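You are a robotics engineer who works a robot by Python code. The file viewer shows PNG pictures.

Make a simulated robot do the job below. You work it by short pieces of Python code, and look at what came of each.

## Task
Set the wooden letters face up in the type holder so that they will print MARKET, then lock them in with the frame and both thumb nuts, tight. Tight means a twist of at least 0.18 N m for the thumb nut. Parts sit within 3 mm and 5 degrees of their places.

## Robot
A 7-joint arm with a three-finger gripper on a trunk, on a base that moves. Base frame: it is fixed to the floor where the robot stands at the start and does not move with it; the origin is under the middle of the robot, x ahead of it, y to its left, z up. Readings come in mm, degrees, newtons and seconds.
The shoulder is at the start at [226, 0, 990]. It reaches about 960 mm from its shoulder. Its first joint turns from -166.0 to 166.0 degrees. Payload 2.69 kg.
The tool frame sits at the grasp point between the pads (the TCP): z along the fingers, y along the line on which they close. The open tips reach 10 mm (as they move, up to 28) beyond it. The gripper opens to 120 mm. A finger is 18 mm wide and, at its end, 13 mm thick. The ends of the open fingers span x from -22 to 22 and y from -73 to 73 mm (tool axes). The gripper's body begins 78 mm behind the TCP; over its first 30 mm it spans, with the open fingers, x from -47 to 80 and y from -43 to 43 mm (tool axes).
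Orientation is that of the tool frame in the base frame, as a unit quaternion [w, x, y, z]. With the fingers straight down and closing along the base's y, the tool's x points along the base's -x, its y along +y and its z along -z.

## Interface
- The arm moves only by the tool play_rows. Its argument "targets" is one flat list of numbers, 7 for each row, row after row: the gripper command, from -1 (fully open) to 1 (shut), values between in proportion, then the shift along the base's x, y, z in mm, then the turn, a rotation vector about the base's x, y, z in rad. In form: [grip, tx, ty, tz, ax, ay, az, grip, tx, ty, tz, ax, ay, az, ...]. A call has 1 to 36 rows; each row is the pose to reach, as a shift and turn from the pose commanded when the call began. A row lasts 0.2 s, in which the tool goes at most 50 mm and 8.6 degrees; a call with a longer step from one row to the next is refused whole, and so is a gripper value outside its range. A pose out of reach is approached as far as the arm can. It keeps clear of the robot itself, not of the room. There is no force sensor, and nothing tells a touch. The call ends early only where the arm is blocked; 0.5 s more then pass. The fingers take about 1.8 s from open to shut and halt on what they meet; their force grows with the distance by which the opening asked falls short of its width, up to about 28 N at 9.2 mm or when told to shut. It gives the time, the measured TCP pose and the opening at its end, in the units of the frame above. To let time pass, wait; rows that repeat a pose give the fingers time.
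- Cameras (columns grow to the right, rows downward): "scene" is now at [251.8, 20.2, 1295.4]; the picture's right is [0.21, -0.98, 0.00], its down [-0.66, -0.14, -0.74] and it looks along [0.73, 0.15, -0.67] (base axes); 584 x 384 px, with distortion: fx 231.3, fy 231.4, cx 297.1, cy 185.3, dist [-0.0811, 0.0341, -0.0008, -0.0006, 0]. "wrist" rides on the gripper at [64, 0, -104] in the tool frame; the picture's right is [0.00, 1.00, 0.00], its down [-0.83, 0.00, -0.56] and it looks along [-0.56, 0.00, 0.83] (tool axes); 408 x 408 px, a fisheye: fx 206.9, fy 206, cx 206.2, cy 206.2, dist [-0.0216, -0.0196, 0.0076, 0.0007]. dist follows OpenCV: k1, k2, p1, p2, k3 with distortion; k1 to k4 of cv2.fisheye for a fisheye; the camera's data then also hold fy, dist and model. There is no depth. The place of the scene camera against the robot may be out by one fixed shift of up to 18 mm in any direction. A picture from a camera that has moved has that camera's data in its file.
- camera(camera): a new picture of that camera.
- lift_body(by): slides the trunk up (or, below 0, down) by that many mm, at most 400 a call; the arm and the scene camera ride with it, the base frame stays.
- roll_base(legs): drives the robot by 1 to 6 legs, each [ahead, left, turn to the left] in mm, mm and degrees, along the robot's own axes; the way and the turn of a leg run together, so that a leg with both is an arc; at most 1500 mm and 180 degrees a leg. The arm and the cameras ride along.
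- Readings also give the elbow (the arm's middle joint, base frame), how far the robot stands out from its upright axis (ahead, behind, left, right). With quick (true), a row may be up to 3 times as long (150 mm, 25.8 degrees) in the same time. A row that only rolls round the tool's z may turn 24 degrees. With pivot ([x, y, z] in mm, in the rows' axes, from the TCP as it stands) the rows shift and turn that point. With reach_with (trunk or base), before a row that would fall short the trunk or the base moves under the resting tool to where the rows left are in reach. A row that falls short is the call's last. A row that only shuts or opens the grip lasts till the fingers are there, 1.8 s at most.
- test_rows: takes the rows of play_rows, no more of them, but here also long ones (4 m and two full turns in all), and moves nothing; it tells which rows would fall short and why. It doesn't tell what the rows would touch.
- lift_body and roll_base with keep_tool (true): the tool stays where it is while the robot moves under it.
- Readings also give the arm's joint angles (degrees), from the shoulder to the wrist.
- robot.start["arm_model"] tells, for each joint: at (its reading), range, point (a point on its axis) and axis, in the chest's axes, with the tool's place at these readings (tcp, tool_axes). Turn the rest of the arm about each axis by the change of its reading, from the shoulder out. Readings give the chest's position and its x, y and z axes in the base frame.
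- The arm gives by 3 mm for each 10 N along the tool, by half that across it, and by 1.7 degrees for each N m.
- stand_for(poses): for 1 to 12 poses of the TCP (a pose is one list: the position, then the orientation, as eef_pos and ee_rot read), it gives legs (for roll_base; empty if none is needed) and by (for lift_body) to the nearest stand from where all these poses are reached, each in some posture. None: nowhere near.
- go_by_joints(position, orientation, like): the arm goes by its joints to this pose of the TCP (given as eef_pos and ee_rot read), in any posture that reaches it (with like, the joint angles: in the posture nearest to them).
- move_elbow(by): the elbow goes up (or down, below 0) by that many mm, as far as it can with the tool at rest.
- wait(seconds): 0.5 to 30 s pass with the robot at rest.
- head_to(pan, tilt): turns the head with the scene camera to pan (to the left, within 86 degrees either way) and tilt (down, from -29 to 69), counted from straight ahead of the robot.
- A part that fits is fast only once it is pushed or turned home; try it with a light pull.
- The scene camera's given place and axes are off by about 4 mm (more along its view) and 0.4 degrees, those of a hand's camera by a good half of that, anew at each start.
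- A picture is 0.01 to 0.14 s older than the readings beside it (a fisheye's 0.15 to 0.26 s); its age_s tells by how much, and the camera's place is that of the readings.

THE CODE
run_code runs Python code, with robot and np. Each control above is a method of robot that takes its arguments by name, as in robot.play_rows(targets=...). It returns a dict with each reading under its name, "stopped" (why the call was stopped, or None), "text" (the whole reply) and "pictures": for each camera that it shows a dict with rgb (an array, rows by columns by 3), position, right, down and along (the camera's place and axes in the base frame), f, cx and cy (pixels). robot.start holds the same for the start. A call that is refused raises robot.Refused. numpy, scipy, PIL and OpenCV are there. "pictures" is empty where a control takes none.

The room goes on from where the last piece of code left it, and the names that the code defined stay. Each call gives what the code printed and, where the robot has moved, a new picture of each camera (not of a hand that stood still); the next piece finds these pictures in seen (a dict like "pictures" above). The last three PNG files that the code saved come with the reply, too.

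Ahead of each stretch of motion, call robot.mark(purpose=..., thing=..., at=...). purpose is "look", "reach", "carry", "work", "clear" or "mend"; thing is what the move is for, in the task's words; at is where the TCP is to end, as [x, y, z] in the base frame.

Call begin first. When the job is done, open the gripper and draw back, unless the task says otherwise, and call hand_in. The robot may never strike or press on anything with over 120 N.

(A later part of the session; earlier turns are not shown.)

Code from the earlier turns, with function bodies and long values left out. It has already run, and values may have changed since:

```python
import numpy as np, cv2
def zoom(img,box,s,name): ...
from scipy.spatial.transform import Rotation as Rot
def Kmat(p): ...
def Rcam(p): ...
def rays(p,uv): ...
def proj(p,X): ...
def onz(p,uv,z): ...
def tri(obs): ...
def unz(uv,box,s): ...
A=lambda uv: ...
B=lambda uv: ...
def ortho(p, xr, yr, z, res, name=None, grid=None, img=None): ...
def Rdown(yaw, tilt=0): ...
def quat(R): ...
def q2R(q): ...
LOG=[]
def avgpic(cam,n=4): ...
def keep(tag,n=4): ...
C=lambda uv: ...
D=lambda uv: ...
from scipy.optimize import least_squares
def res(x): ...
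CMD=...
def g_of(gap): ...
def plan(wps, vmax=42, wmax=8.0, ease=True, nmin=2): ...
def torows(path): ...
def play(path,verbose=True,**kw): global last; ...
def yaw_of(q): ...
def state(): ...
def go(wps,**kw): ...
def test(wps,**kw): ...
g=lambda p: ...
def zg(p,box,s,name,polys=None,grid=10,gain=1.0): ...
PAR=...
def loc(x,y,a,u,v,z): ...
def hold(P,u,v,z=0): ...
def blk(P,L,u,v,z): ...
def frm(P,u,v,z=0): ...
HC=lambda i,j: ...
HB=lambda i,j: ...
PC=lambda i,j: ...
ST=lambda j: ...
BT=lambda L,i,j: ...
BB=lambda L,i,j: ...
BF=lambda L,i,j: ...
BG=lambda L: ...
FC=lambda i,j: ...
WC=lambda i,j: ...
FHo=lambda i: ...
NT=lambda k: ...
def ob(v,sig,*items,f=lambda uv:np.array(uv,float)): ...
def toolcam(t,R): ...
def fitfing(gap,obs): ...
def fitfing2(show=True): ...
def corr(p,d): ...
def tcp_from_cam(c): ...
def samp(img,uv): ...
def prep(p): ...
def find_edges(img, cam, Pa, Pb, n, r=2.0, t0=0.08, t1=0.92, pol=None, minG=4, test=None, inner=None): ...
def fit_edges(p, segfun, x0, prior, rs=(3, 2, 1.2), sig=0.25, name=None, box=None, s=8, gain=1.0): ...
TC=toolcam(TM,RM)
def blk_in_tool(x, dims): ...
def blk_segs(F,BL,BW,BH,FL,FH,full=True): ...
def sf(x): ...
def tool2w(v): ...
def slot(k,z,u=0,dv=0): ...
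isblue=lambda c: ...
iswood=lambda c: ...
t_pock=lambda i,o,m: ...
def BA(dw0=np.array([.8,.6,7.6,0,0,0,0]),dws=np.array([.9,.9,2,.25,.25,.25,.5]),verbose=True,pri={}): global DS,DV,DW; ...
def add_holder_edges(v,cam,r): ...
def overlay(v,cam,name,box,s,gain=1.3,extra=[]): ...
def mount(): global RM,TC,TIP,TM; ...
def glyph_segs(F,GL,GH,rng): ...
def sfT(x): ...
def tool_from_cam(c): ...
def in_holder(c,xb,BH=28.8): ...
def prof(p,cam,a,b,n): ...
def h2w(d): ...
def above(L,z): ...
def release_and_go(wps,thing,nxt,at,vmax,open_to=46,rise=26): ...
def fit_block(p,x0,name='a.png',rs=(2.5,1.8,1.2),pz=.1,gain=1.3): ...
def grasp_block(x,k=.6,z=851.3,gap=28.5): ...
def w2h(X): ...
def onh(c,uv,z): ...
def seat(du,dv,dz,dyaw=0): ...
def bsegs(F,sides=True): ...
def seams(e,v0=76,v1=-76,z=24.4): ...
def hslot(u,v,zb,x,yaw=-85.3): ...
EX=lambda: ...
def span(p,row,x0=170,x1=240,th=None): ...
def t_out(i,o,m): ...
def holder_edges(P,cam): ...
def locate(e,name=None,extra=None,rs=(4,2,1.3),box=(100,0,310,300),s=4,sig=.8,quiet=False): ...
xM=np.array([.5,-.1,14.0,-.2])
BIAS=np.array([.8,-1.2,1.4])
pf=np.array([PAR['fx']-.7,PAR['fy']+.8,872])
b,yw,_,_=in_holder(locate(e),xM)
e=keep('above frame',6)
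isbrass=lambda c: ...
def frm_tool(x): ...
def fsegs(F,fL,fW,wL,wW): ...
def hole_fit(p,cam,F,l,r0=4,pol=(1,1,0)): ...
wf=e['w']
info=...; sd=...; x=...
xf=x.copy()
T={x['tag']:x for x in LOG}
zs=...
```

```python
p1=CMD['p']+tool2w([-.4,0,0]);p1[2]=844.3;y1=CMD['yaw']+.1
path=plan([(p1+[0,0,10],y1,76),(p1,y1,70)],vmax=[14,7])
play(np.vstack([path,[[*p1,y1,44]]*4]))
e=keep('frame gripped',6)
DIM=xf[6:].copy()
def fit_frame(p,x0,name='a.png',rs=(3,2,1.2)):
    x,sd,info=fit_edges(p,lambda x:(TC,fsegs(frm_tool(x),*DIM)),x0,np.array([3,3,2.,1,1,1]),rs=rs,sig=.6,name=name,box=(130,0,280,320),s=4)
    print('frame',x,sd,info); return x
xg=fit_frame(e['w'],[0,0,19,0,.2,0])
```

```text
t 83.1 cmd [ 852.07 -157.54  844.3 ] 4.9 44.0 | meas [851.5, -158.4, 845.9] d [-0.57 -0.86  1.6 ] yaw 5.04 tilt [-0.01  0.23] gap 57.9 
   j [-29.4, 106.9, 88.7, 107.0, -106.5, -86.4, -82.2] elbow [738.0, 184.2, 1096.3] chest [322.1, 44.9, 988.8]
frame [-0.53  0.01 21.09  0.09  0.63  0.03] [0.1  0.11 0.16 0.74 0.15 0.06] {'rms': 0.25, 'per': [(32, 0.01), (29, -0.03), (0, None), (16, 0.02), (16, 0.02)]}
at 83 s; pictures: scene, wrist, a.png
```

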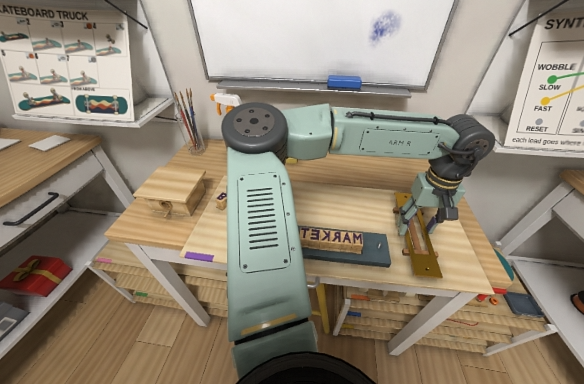

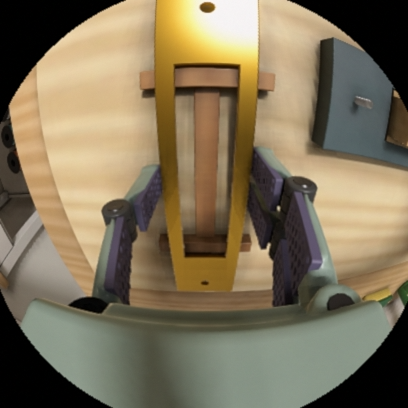

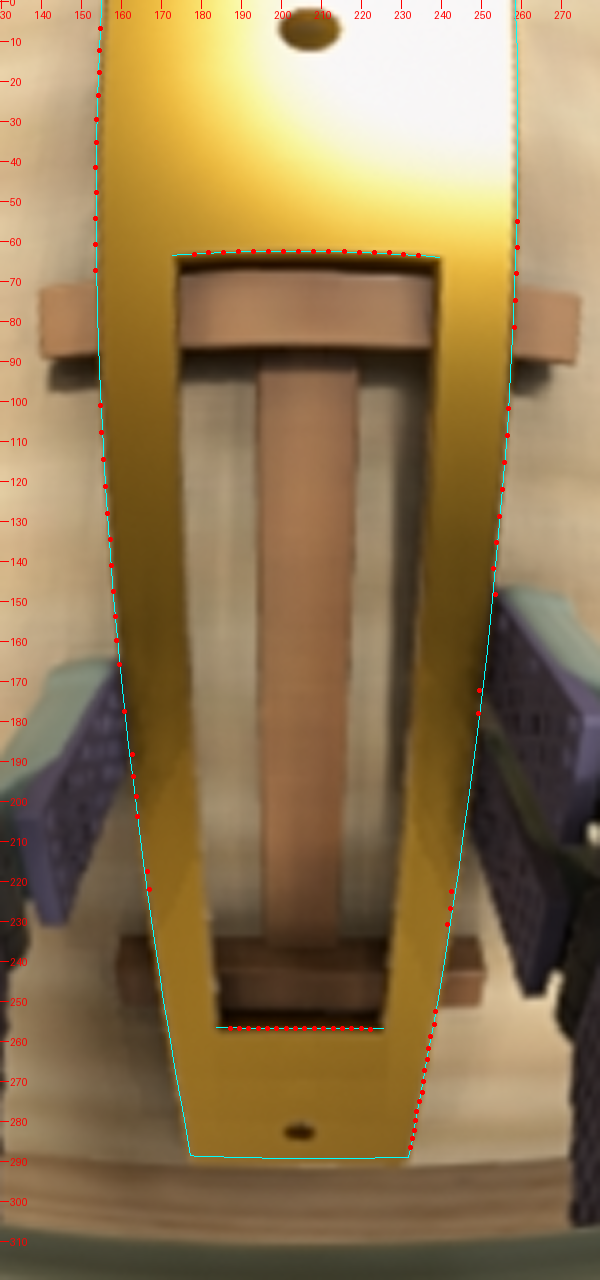

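```python
def fslot(u,v,zb,x,yaw=-85.2):
    return hold(PAR,u,v,zb)+[0,0,x[2]+5]-Rdown(yaw)@np.array([x[0],x[1],0])-BIAS
xg[2]=20.6
ph=fslot(0,0,33,xg)
robot.mark(purpose='carry',thing='frame',at=[float(a) for a in fslot(0,0,1,xg)])
go([(CMD['p']+[0,0,14],CMD['yaw'],44),(CMD['p']+[-2,5,48],CMD['yaw']-3,44),(fslot(3,-10,44,xg),-82,44),(fslot(0,0,37,xg),-85.2,44),(ph,-85.2,44)],vmax=[10,20,30,8,3],wmax=7)
e=keep('frame hover',6)
xg2=fit_frame(e['w'],[-.5,0,20.6,0,.3,0])
zg(e['w'],(120,0,290,310),4,'b.png',gain=1.4)
```

```text
t 87.5 cmd [766.86  47.01 884.19] -85.2 44.0 | meas [766.9, 47.8, 885.1] d [0.04 0.79 0.91] yaw -85.38 tilt [-0.16 -0.17] gap 57.9 
   j [-67.1, 99.8, 71.6, 129.7, -109.5, -97.4, 19.8] elbow [590.7, 355.2, 1060.9] chest [322.4, 44.4, 991.2]
frame [-0.81 -0.56 20.67  0.05  0.11  0.01] [0.16 0.11 0.19 0.64 0.14 0.06] {'rms': 0.58, 'per': [(36, 0.07), (37, 0.08), (9, 0.01), (12, 0.4), (16, 0.12)]}
at 88 s; pictures: scene, wrist, a.png, b.png
```

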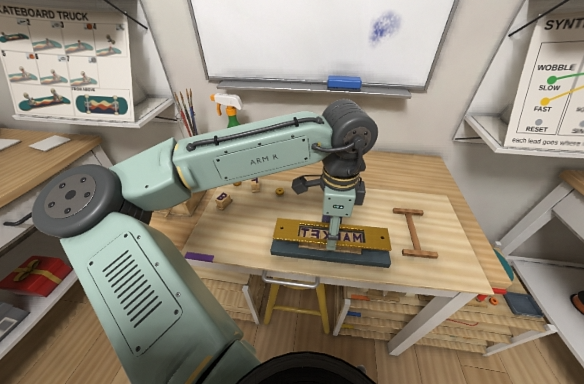

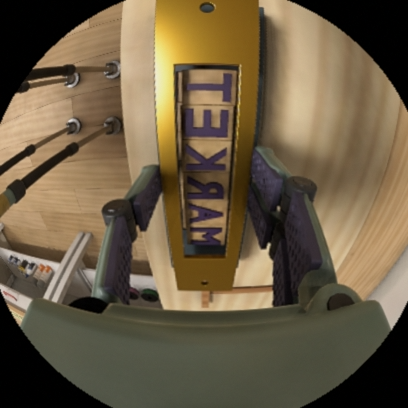

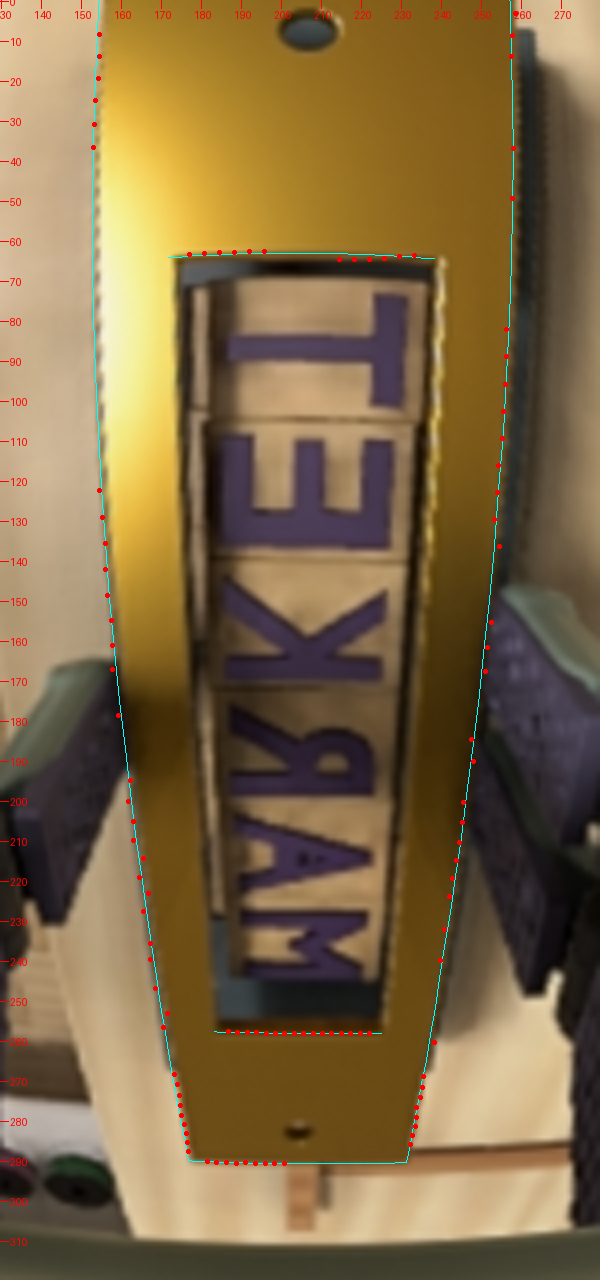

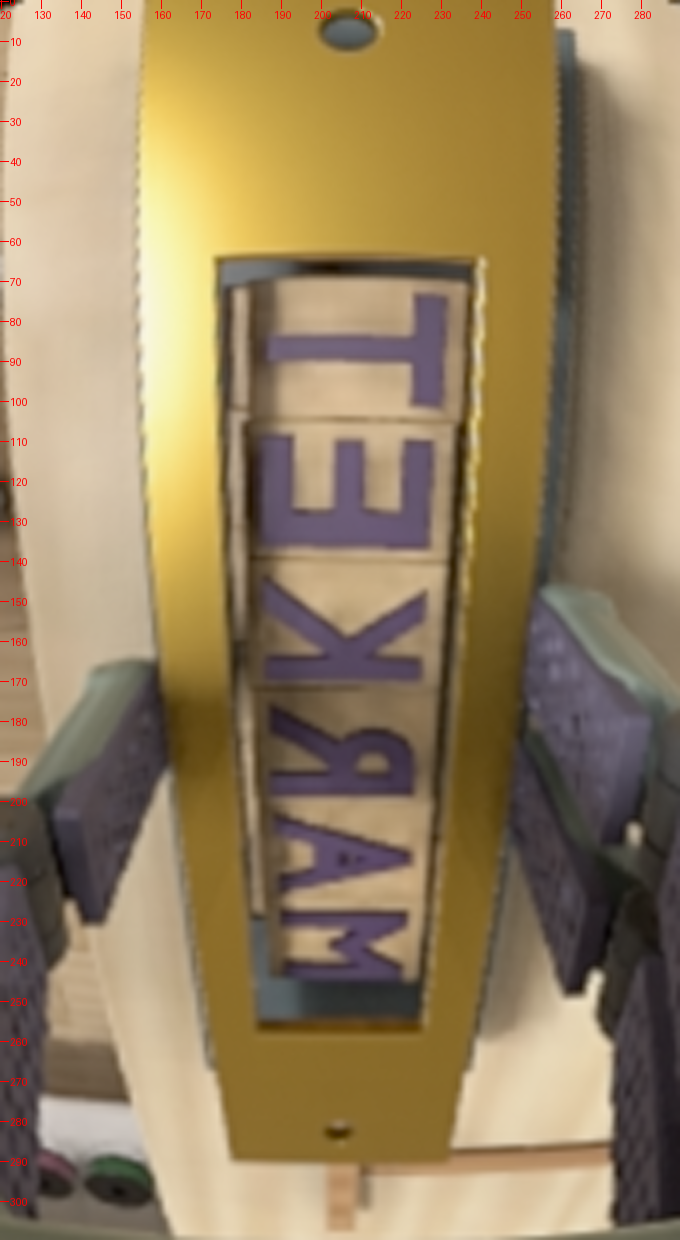

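```python
T={x['tag']:x for x in LOG}
ZG=25.9
cen=dict(T=60.5,E=36.7,K=12.9,R=-10.9,A=-34.7,M=-58.5)
# (letter, end sign, v-range relative to the centre)
GE=[('T',1,(-7,7)),('T',-1,(-1.3,1.3)),('E',1,(-7,7)),('E',-1,(-7,7)),('K',1,(-8,-5.5)),('K',-1,(-8,-5.5)),('R',-1,(-8,-5.5)),('R',1,(-7.5,-3)),('A',1,(-1,1)),('M',1,(5.5,8)),('M',-1,(5.5,8)),('M',1,(-8,-5.5)),('M',-1,(-8,-5.5))]
GU={}
for tag in('A in','A mouth','M free','M in','M mouth'):
    c=locate(T[tag],quiet=True); row=[]
    for k,(L,s,(a,b)) in enumerate(GE):
        if (L=='M' and tag!='M free') or (L=='A' and tag[0]=='A') or (L=='T' and tag[0]=='M'): row.append(np.nan); continue
        t,m,nr,G=find_edges(prep(T[tag]['w']),c,hold(PAR,s*13.2,cen[L]+a,ZG),hold(PAR,s*13.2,cen[L]+b,ZG),8,r=2.5,pol=(1,1,0),inner=h2w([-s,0,0]))
        u=np.median(onh(c,m,ZG)[:,0]) if len(m)>3 else np.nan; row.append(u); GU.setdefault(k,[]).append(u)
    print(tag,np.array(row))
GUm={k:np.nanmean(v) for k,v in GU.items()}
def rowsegs():
    sg=[(hold(PAR,GUm[k],cen[L]+a,ZG),hold(PAR,GUm[k],cen[L]+b,ZG),dict(n=8 if b-a>5 else 4,pol=(1,1,0),inner=h2w([-s,0,0]))) for k,(L,s,(a,b)) in enumerate(GE)]
    sg+=[(hold(PAR,-14,72.3,24.4),hold(PAR,14,72.3,24.4),dict(n=16,pol=(-1,-.3,0),inner=h2w([0,-1,0]),minG=8)),(hold(PAR,-14,-70.4,24.4),hold(PAR,14,-70.4,24.4),dict(n=16,pol=(-1,0,.5),inner=h2w([0,1,0]),minG=4))]
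    return sg
def frame_in_holder(c,x):
    tp,Rt=tool_from_cam(c); F=frm_tool(np.array(x,float))
    return np.array([w2h(tp+Rt@F(l,0,5)) for l in(112.25,0,-112.25)])
c=locate(e,'a.png',extra=rowsegs(),rs=(3,2,1.3),box=(140,0,280,300))
for w_,nm in((T['frame gripped']['w'],'gripped'),(e['w'],'now')):
    F=frm_tool(np.array([-.6,0,20.6,0,.2,0])); print(nm,hole_fit(w_,TC,F,112.2,pol=None),hole_fit(w_,TC,F,-112.2,pol=None))
print(frame_in_holder(c,[-.6,0,20.6,0,.2,0]))
```

```text
A in [ 14.06 -13.05  13.02 -14.02  12.83 -13.84 -14.07  12.89    nan    nan    nan    nan    nan]
A mouth [ 13.96 -13.06  12.82 -14.04  12.86 -14.   -14.11  12.75    nan    nan    nan    nan    nan]
M free [   nan    nan  12.94 -14.07  12.61 -14.08 -13.93  12.99  13.59  14.04 -12.96  13.52 -12.95]
M in [   nan    nan  12.89 -14.06  12.68 -14.01 -13.69  13.04  13.17    nan    nan    nan    nan]
M mouth [   nan    nan  12.95 -14.13  12.93 -14.19 -14.06  12.69  13.62    nan    nan    nan    nan]
locate [ 0.23  0.62  0.95 -0.07  0.06 -0.7 ] {'rms': 0.25, 'per': [(2, -0.01), (0, None), (1, -0.09), (0, None), (0, None), (0, None), (0, None), (0, None), (8, -0.0), (0, None), (8, -0.1), (0, None), (4, -0.44), (4, -0.4), (3, -0.31), (4, -0.09), (4, -0.39), (4, 0.36), (4, -0.26), (4, -0.08), (4, -0.06), (16, 0.0), (11, 0.11)]}
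gripped (array([111.94,   0.17,   4.14]), 24) (array([-113.02,   -0.19,    3.45]), 32)
now (array([111.69,  -0.07,   4.01]), 24) (array([-113.12,   -0.46,    3.15]), 32)
[[  -1.7   113.18   33.32]
 [  -0.63    0.93   33.3 ]
 [   0.45 -111.31   33.28]]
at 88 s; pictures: a.png
```

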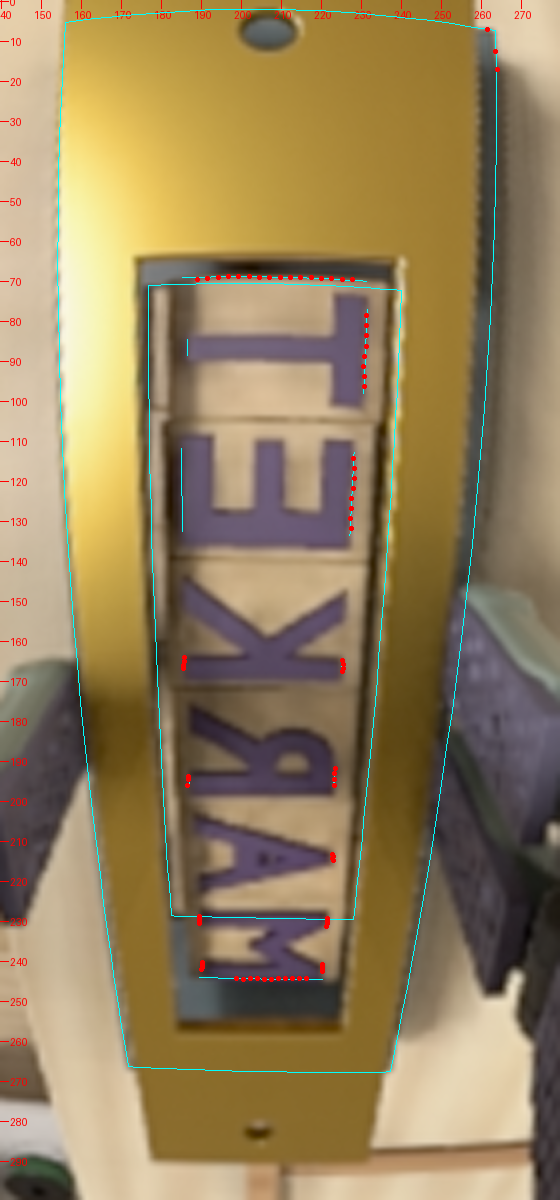

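```python
xF=np.array([-1.1,-.1,20.6,0,.2,.08])
def rowsegs():
    sg=[(hold(PAR,GUm[k],cen[L]+a,ZG),hold(PAR,GUm[k],cen[L]+b,ZG),dict(n=8 if b-a>5 else 4,pol=(1,1,-.6),inner=h2w([-s,0,0]),minG=1.5)) for k,(L,s,(a,b)) in enumerate(GE)]
    sg+=[(hold(PAR,-14,72.3,24.4),hold(PAR,14,72.3,24.4),dict(n=16,pol=(-1,-.3,0),inner=h2w([0,-1,0]),minG=8)),(hold(PAR,-14,-70.4,24.4),hold(PAR,14,-70.4,24.4),dict(n=16,pol=(-1,0,.5),inner=h2w([0,1,0]),minG=3))]
    tt=lambda i,o,m:(o[:,0]>i[:,0]+8)&~isbrass(o)
    for s in(1,-1): sg.append((hold(PAR,s*PAR['HW']/2,-133),hold(PAR,s*PAR['HW']/2,133),dict(n=70,t0=0,t1=1,pol=(1,1,1),inner=h2w([-s,0,0]),minG=5,test=lambda i,o,m:(o[:,0]>i[:,0]+8)&(i[:,2]>.72*i[:,0])&~isbrass(o))))
    return sg
c=locate(e,'b.png',extra=rowsegs(),rs=(3,2,1.3),box=(140,0,280,300))
H=frame_in_holder(c,xF);print(H)
dyaw=np.degrees(np.arctan2(H[0,0]-H[2,0],224.5));print(dyaw)
go([(CMD['p']+h2w([-H[1,0],-H[1,1],-5.5]),CMD['yaw']+dyaw,44)],vmax=3)
e=keep('frame h2',6)
c=locate(e,'a.png',extra=rowsegs(),rs=(3,2,1.3),box=(140,0,280,300))
print(frame_in_holder(c,xF))
zg(e['w'],(140,0,280,310),4,'c.png',gain=1.4)
```

```text
locate [ 0.2   0.65  0.94 -0.06  0.08 -0.67] {'rms': 0.23, 'per': [(2, -0.12), (0, None), (1, -0.06), (0, None), (0, None), (0, None), (0, None), (0, None), (8, -0.06), (0, None), (8, -0.15), (0, None), (4, -0.44), (4, -0.37), (4, -0.32), (4, -0.09), (4, -0.34), (4, 0.37), (4, -0.22), (4, -0.08), (4, -0.07), (16, -0.0), (13, 0.09), (16, 0.03), (0, None)]}
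[[  -1.59  112.67   33.34]
 [  -0.7     0.42   33.31]
 [   0.18 -111.82   33.28]]
-0.45340194055605254
t 88.6 cmd [767.59  46.64 878.69] -85.65 44.0 | meas [769.3, 47.4, 879.7] d [1.71 0.76 1.01] yaw -85.54 tilt [ 0.01 -0.16] gap 57.9 
   j [-67.0, 99.2, 72.3, 130.0, -108.6, -97.2, 20.2] elbow [591.4, 357.4, 1057.5] chest [322.4, 44.4, 991.2]
locate [-1.06  0.66  0.69 -0.16  0.19 -0.4 ] {'rms': 0.22, 'per': [(0, None), (6, 0.09), (0, None), (0, None), (0, None), (0, None), (0, None), (0, None), (8, -0.11), (0, None), (8, -0.07), (0, None), (4, -0.32), (0, None), (4, 0.06), (4, -0.33), (4, 0.32), (4, 0.12), (4, -0.13), (4, -0.23), (4, 0.22), (16, 0.09), (14, 0.16), (3, -0.23), (52, -0.1)]}
[[   0.48  112.04   27.29]
 [   0.34   -0.2    27.62]
 [   0.2  -112.45   27.94]]
at 89 s; pictures: scene, wrist, b.png, a.png, c.png
```

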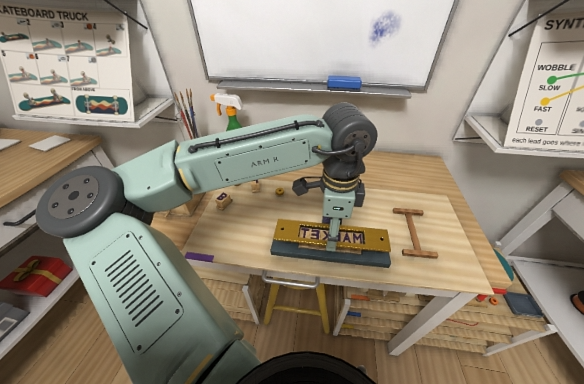

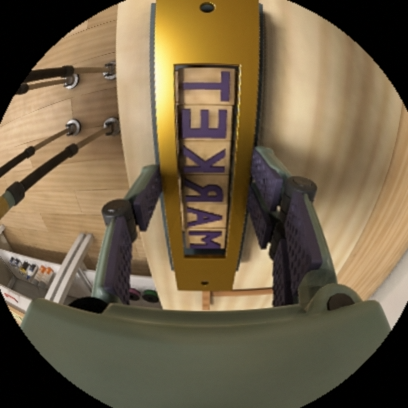

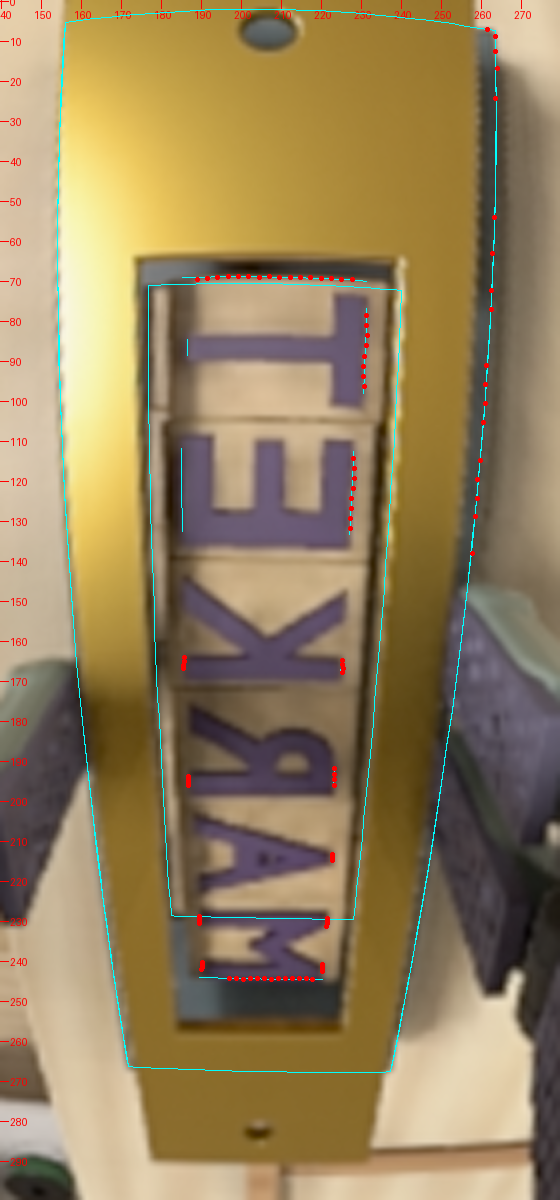

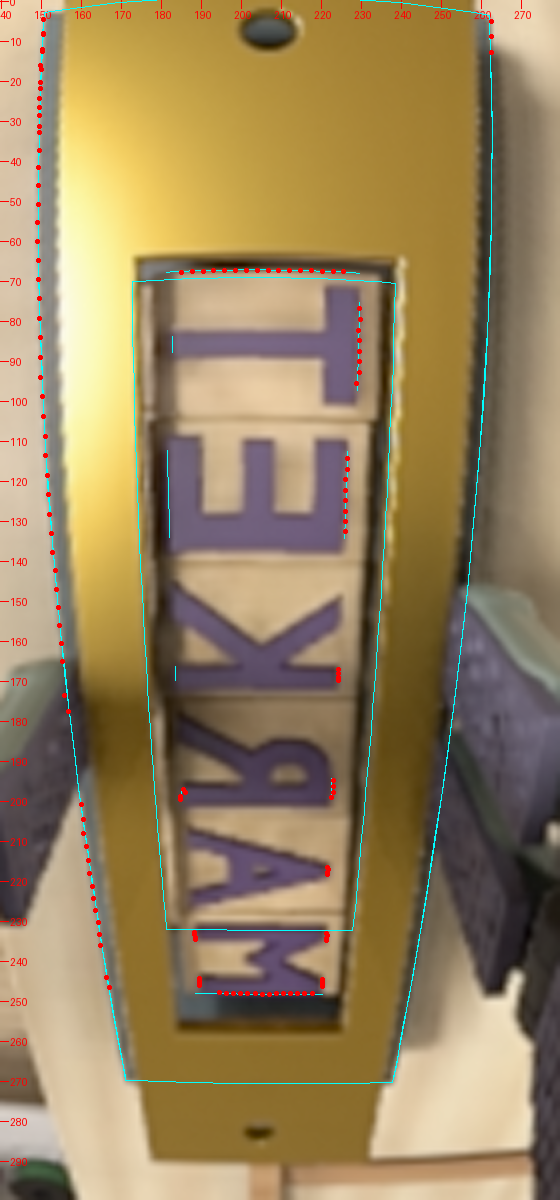

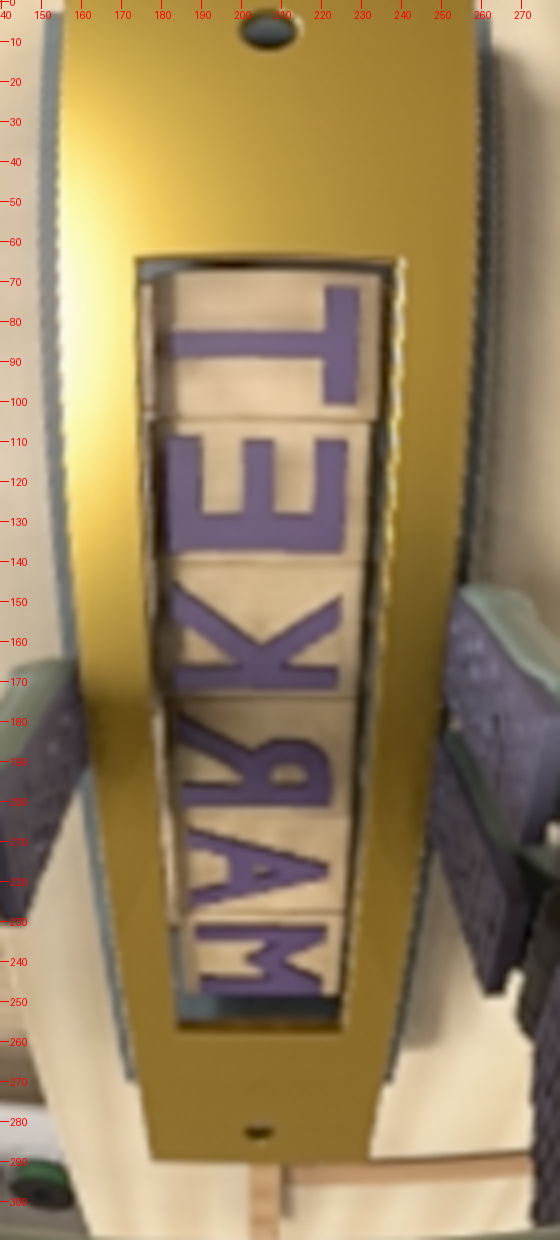

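```python
p0=CMD['p'].copy()
go([(p0+h2w([-.45,.2,-1.2]),CMD['yaw']+.05,44),(p0+h2w([-.45,.2,-10.3]),CMD['yaw']+.05,44)],vmax=[1.5,4])
e=keep('frame h3',6)
c=locate(e,'a.png',extra=rowsegs(),rs=(3,2,1.3),box=(140,0,280,300))
print(frame_in_holder(c,xF))
zg(e['w'],(180,0,235,30),18,'b.png',gain=1.4)
zg(e['w'],(165,240,245,300),12,'c.png',gain=1.4)
```

```text
t 90.0 cmd [767.13  46.8  868.39] -85.6 44.0 | meas [766.7, 48.6, 869.3] d [-0.43  1.8   0.91] yaw -85.54 tilt [ 0.01 -0.16] gap 57.9 
   j [-67.1, 98.4, 73.6, 130.9, -107.3, -96.6, 19.8] elbow [590.7, 357.3, 1055.1] chest [322.4, 44.4, 991.2]
locate [ 0.51 -1.02 -0.22 -0.15  0.06  0.07] {'rms': 0.33, 'per': [(33, 0.06), (24, 0.1), (0, None), (0, None), (0, None), (0, None), (0, None), (0, None), (8, 0.31), (3, 0.01), (8, -0.23), (8, 0.66), (3, -0.18), (3, 0.61), (4, -0.15), (3, -0.28), (1, 0.73), (0, None), (4, -0.45), (4, 0.98), (4, -0.85), (1, 0.21), (0, None), (52, -0.08), (61, -0.09)]}
[[   0.11  114.72   16.59]
 [  -0.82    2.47   16.82]
 [  -1.74 -109.77   17.04]]
at 90 s; pictures: scene, wrist, a.png, b.png, c.png
```

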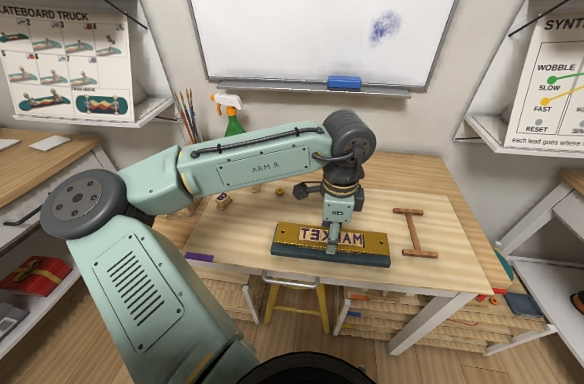

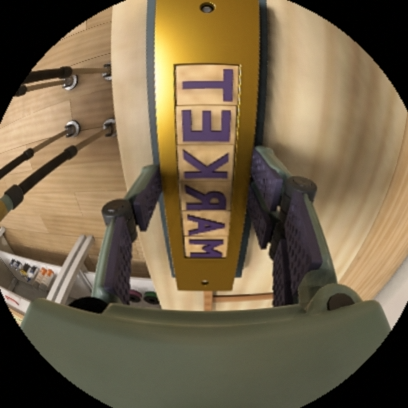

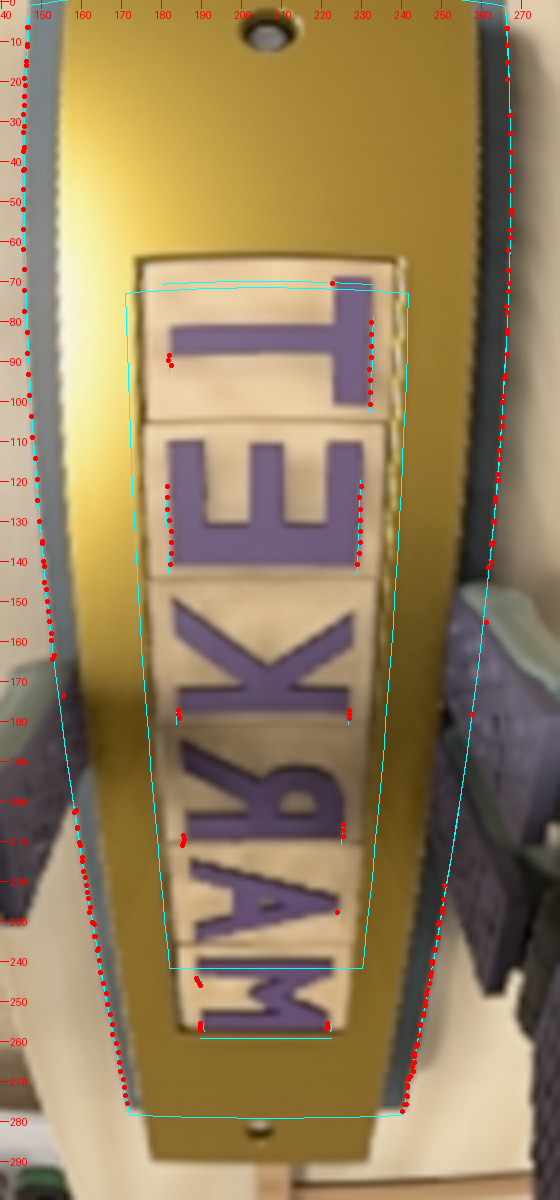

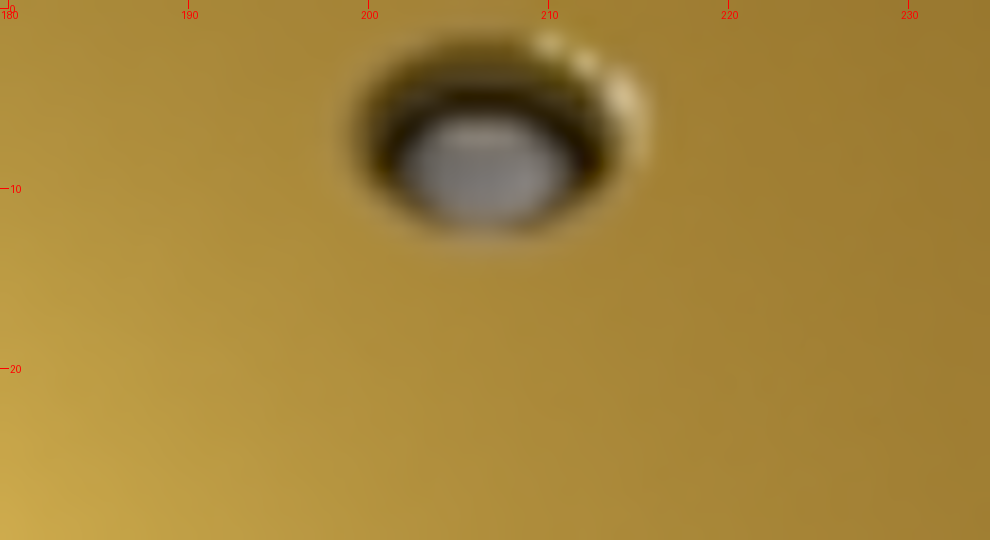

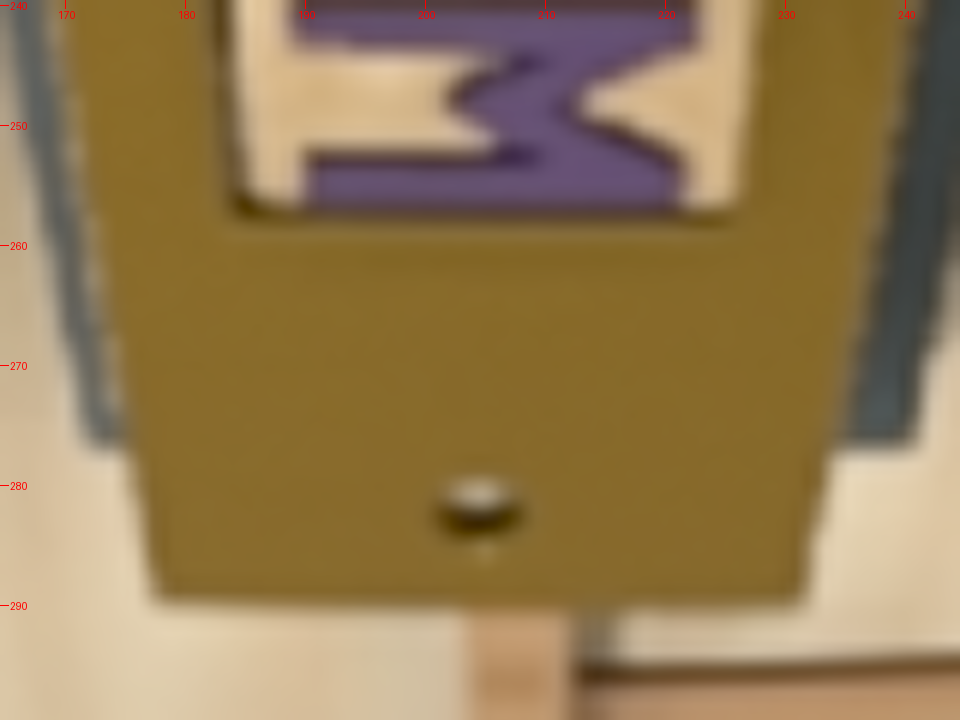

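```python
def locate2(e,c0,name=None,extra=None,rs=(2.5,1.8,1.3),box=(140,0,280,300),sig=.8):
    x,sd,info=fit_edges(e['w'],lambda x:(corr(c0,x),extra),np.zeros(6),np.array([1.2,1.2,1.2,.2,.2,.4]),rs=rs,sig=sig,name=name,box=box,s=4,gain=1.4)
    print('locate',x,sd,info); e['cam']=corr(c0,x); return e['cam']
def shifted(c,d):
    q=dict(c);q['position']=c['position']+d;return q
def endsegs():
    return [(hold(PAR,a,-PAR['HL']/2),hold(PAR,b,-PAR['HL']/2),dict(n=6,pol=(1,1,1),inner=h2w([0,1,0]),minG=8)) for a,b in((-39,-36.5),(34,39))]
T={x['tag']:x for x in LOG}
sg=rowsegs();sg.pop(14)
c=locate2(e,shifted(T['frame h2']['cam'],h2w([-.8,.2,-10.3])),'a.png',sg+endsegs())
H=frame_in_holder(c,xF);print(H)
print('left stud top seen at',onh(c,[(206.4,9.3)],14.7))
```

```text
locate [-0.24  0.43  1.    0.04 -0.1   0.38] [0.32 0.29 0.16 0.09 0.11 0.08] {'rms': 0.34, 'per': [(8, 0.38), (4, 0.22), (8, -0.31), (8, 0.76), (4, 0.2), (4, 0.35), (4, 0.1), (4, -0.14), (4, 0.46), (0, None), (4, -0.96), (4, 0.92), (4, -0.66), (16, 0.0), (50, -0.01), (62, -0.01), (6, -0.19), (6, -0.09)]}
[[   0.06  111.41   16.44]
 [  -0.81   -0.84   16.69]
 [  -1.69 -113.09   16.93]]
left stud top seen at [[ -0.12 112.54  14.7 ]]
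at 90 s; pictures: a.png
```

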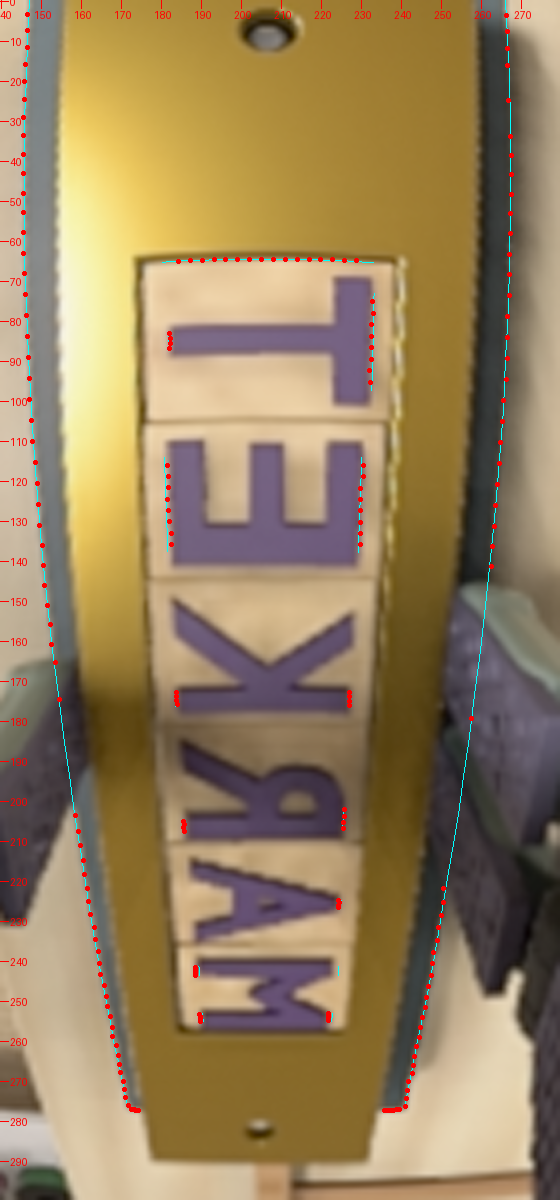

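```python
p0=CMD['p'].copy();d=h2w([.75,.7,-.4]);cprev=c
play(np.array([[*(p0+d),CMD['yaw']+.4,44]]))
e=keep('frame h4',6)
c=locate2(e,shifted(cprev,d),'a.png',sg+endsegs())
H=frame_in_holder(c,xF);print(H)
```

```text
t 90.5 cmd [767.82  47.56 867.99] -85.2 44.0 | meas [768.6, 47.5, 868.9] d [ 0.78 -0.06  0.91] yaw -85.22 tilt [-0.08 -0.08] gap 57.9 
   j [-67.1, 98.3, 73.7, 130.7, -107.1, -96.6, 19.6] elbow [591.4, 359.3, 1048.5] chest [322.4, 44.4, 991.2]
locate [-0.66  0.49  0.56  0.02  0.09 -0.45] [0.31 0.3  0.16 0.1  0.11 0.08] {'rms': 0.36, 'per': [(8, 0.11), (4, 0.15), (8, -0.39), (8, 0.75), (4, 0.06), (4, -0.1), (4, 0.45), (4, -0.34), (4, 0.11), (2, 1.21), (4, -0.5), (4, 0.51), (4, -1.0), (16, 0.01), (50, 0.01), (62, -0.0), (6, -0.0), (6, -0.3)]}
[[  -0.6   111.43   15.87]
 [  -0.64   -0.82   16.08]
 [  -0.69 -113.07   16.29]]
at 91 s; pictures: scene, wrist, a.png
```

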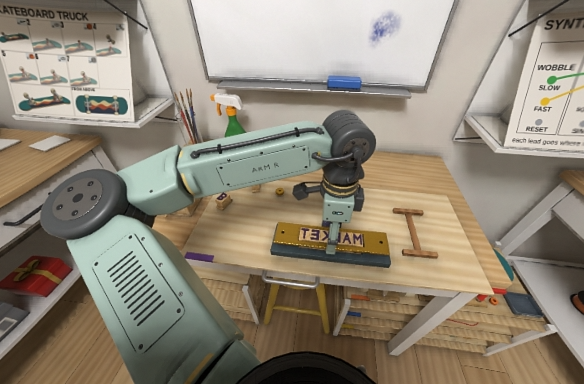

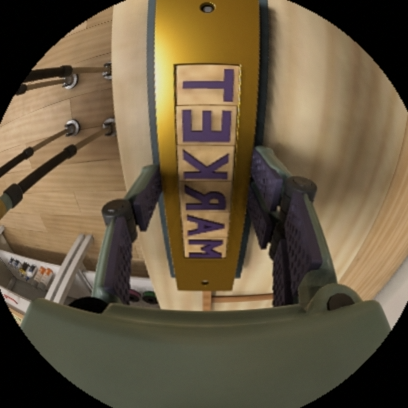

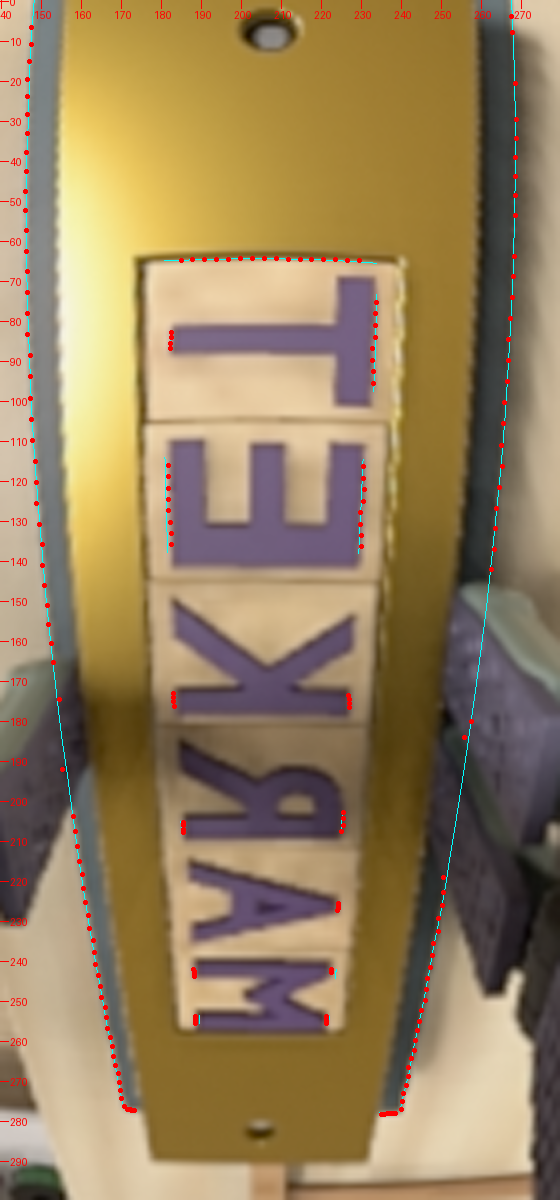

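```python
p0=CMD['p'].copy();d=h2w([.25,.2,-5.5]);cprev=c;y=CMD['yaw']
play(np.array([[*(p0+h2w([.25,.2,-z])),y,44] for z in(.8,2.2,3.8,5.5)]))
e=keep('frame h5',6)
sg2=[s_ for s_ in sg]
c=locate2(e,shifted(cprev,d+h2w([.3,.4,0])),'a.png',sg2+endsegs())
H=frame_in_holder(c,xF);print(H)
zg(e['w'],(165,240,245,300),12,'c.png',gain=1.4)
```

```text
t 91.7 cmd [768.05  47.78 862.49] -85.2 44.0 | meas [768.3, 48.3, 863.2] d [0.25 0.52 0.71] yaw -85.38 tilt [-0.08 -0.08] gap 57.9 
   j [-67.2, 97.9, 74.4, 131.0, -106.4, -96.3, 19.6] elbow [590.3, 356.5, 1050.3] chest [322.4, 44.3, 991.2]
locate [ 0.58 -1.41 -0.12 -0.25 -0.05 -0.13] [0.31 0.37 0.17 0.12 0.11 0.1 ] {'rms': 0.47, 'per': [(8, 0.73), (4, -0.31), (8, 0.03), (8, 0.81), (4, -0.66), (4, 0.85), (4, 0.24), (4, -0.38), (4, 0.44), (3, 1.15), (4, -0.97), (4, 0.71), (4, -0.53), (16, 0.0), (40, -0.12), (60, -0.02), (6, -0.25), (6, 0.22)]}
[[   0.19  112.72    9.45]
 [   0.31    0.47   10.16]
 [   0.43 -111.78   10.87]]
at 92 s; pictures: scene, wrist, a.png, c.png
```

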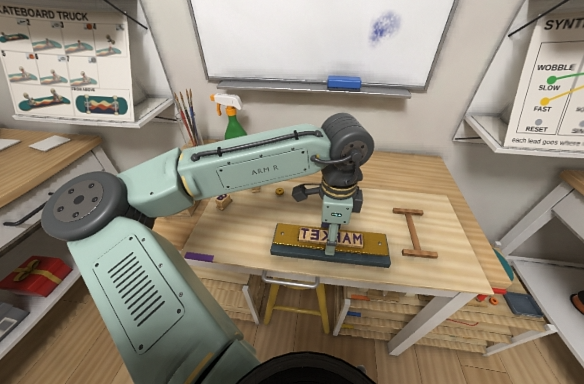

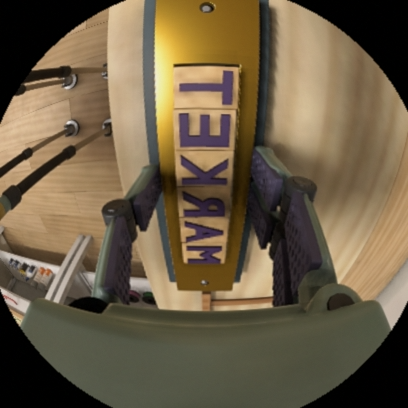

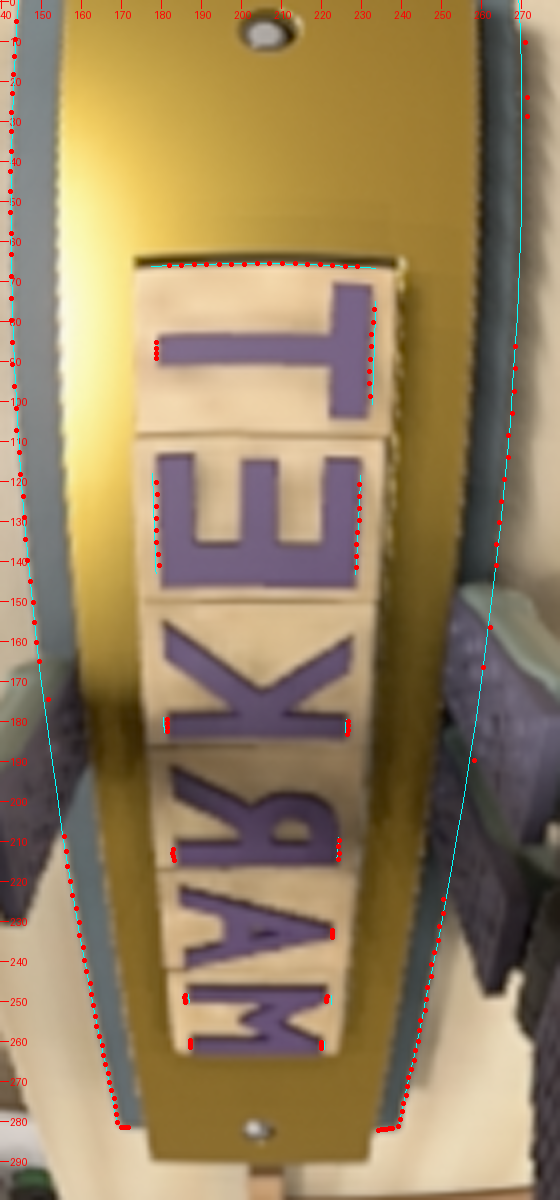

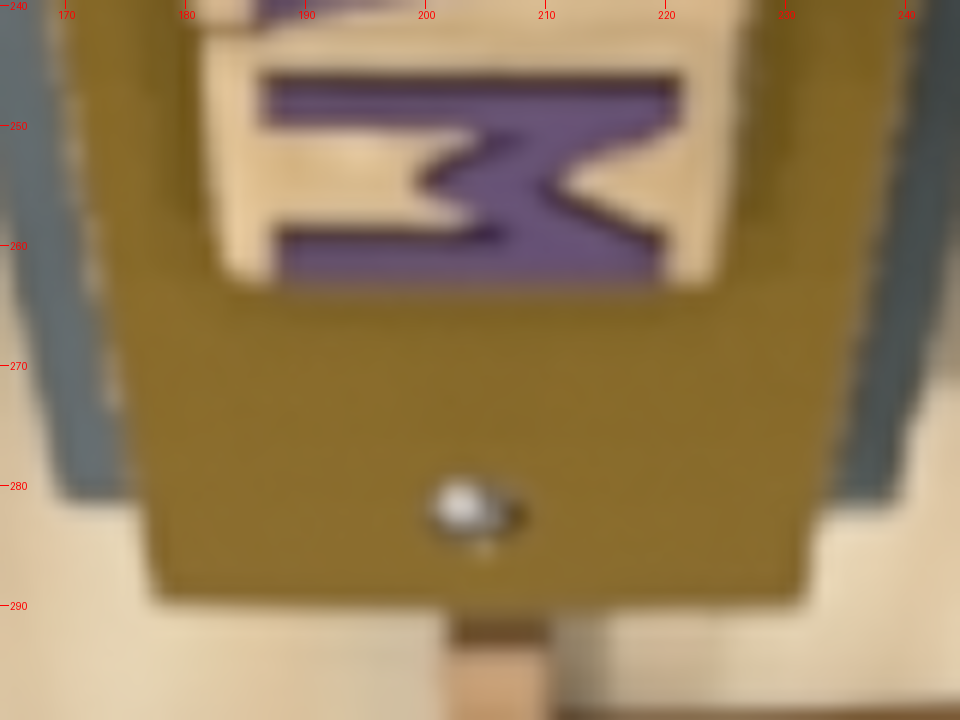

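```python
p0=CMD['p'].copy();d=h2w([-.2,-.2,-9.8]);cprev=c;y=CMD['yaw']
play(np.array([[*(p0+h2w([-.2,-.2,-z])),y,44] for z in(2,5,7.5,9,9.8)]))
e=keep('frame down',6)
c=locate2(e,shifted(cprev,d),'a.png',sg+endsegs())
H=frame_in_holder(c,xF);print(H)
zg(e['w'],(165,240,245,300),12,'c.png',gain=1.4)
zg(e['s'],(260,190,400,280),9,'b.png',gain=1.2)
```

```text
t 92.8 cmd [767.87  47.57 852.69] -85.2 44.0 | meas [767.7, 47.9, 854.7] d [-0.17  0.33  2.01] yaw -85.22 tilt [0. 0.] gap 57.9 
   j [-67.3, 98.1, 75.6, 131.3, -105.6, -95.2, 19.6] elbow [589.0, 359.9, 1045.8] chest [322.4, 45.0, 988.8]
locate [ 0.37  0.38 -1.68 -0.16 -0.   -0.15] [0.28 0.31 0.16 0.11 0.11 0.09] {'rms': 0.48, 'per': [(6, 1.28), (4, -0.33), (8, -0.02), (8, 0.92), (4, -0.23), (4, 0.72), (4, 0.58), (4, -0.04), (4, 0.81), (0, None), (4, -0.77), (4, 0.55), (4, -0.62), (16, 0.05), (37, -0.04), (59, -0.01), (6, -0.63), (6, 0.22)]}
[[   0.07  112.8     1.11]
 [   0.43    0.56    2.13]
 [   0.78 -111.69    3.16]]
at 93 s; pictures: scene, wrist, a.png, c.png, b.png
```

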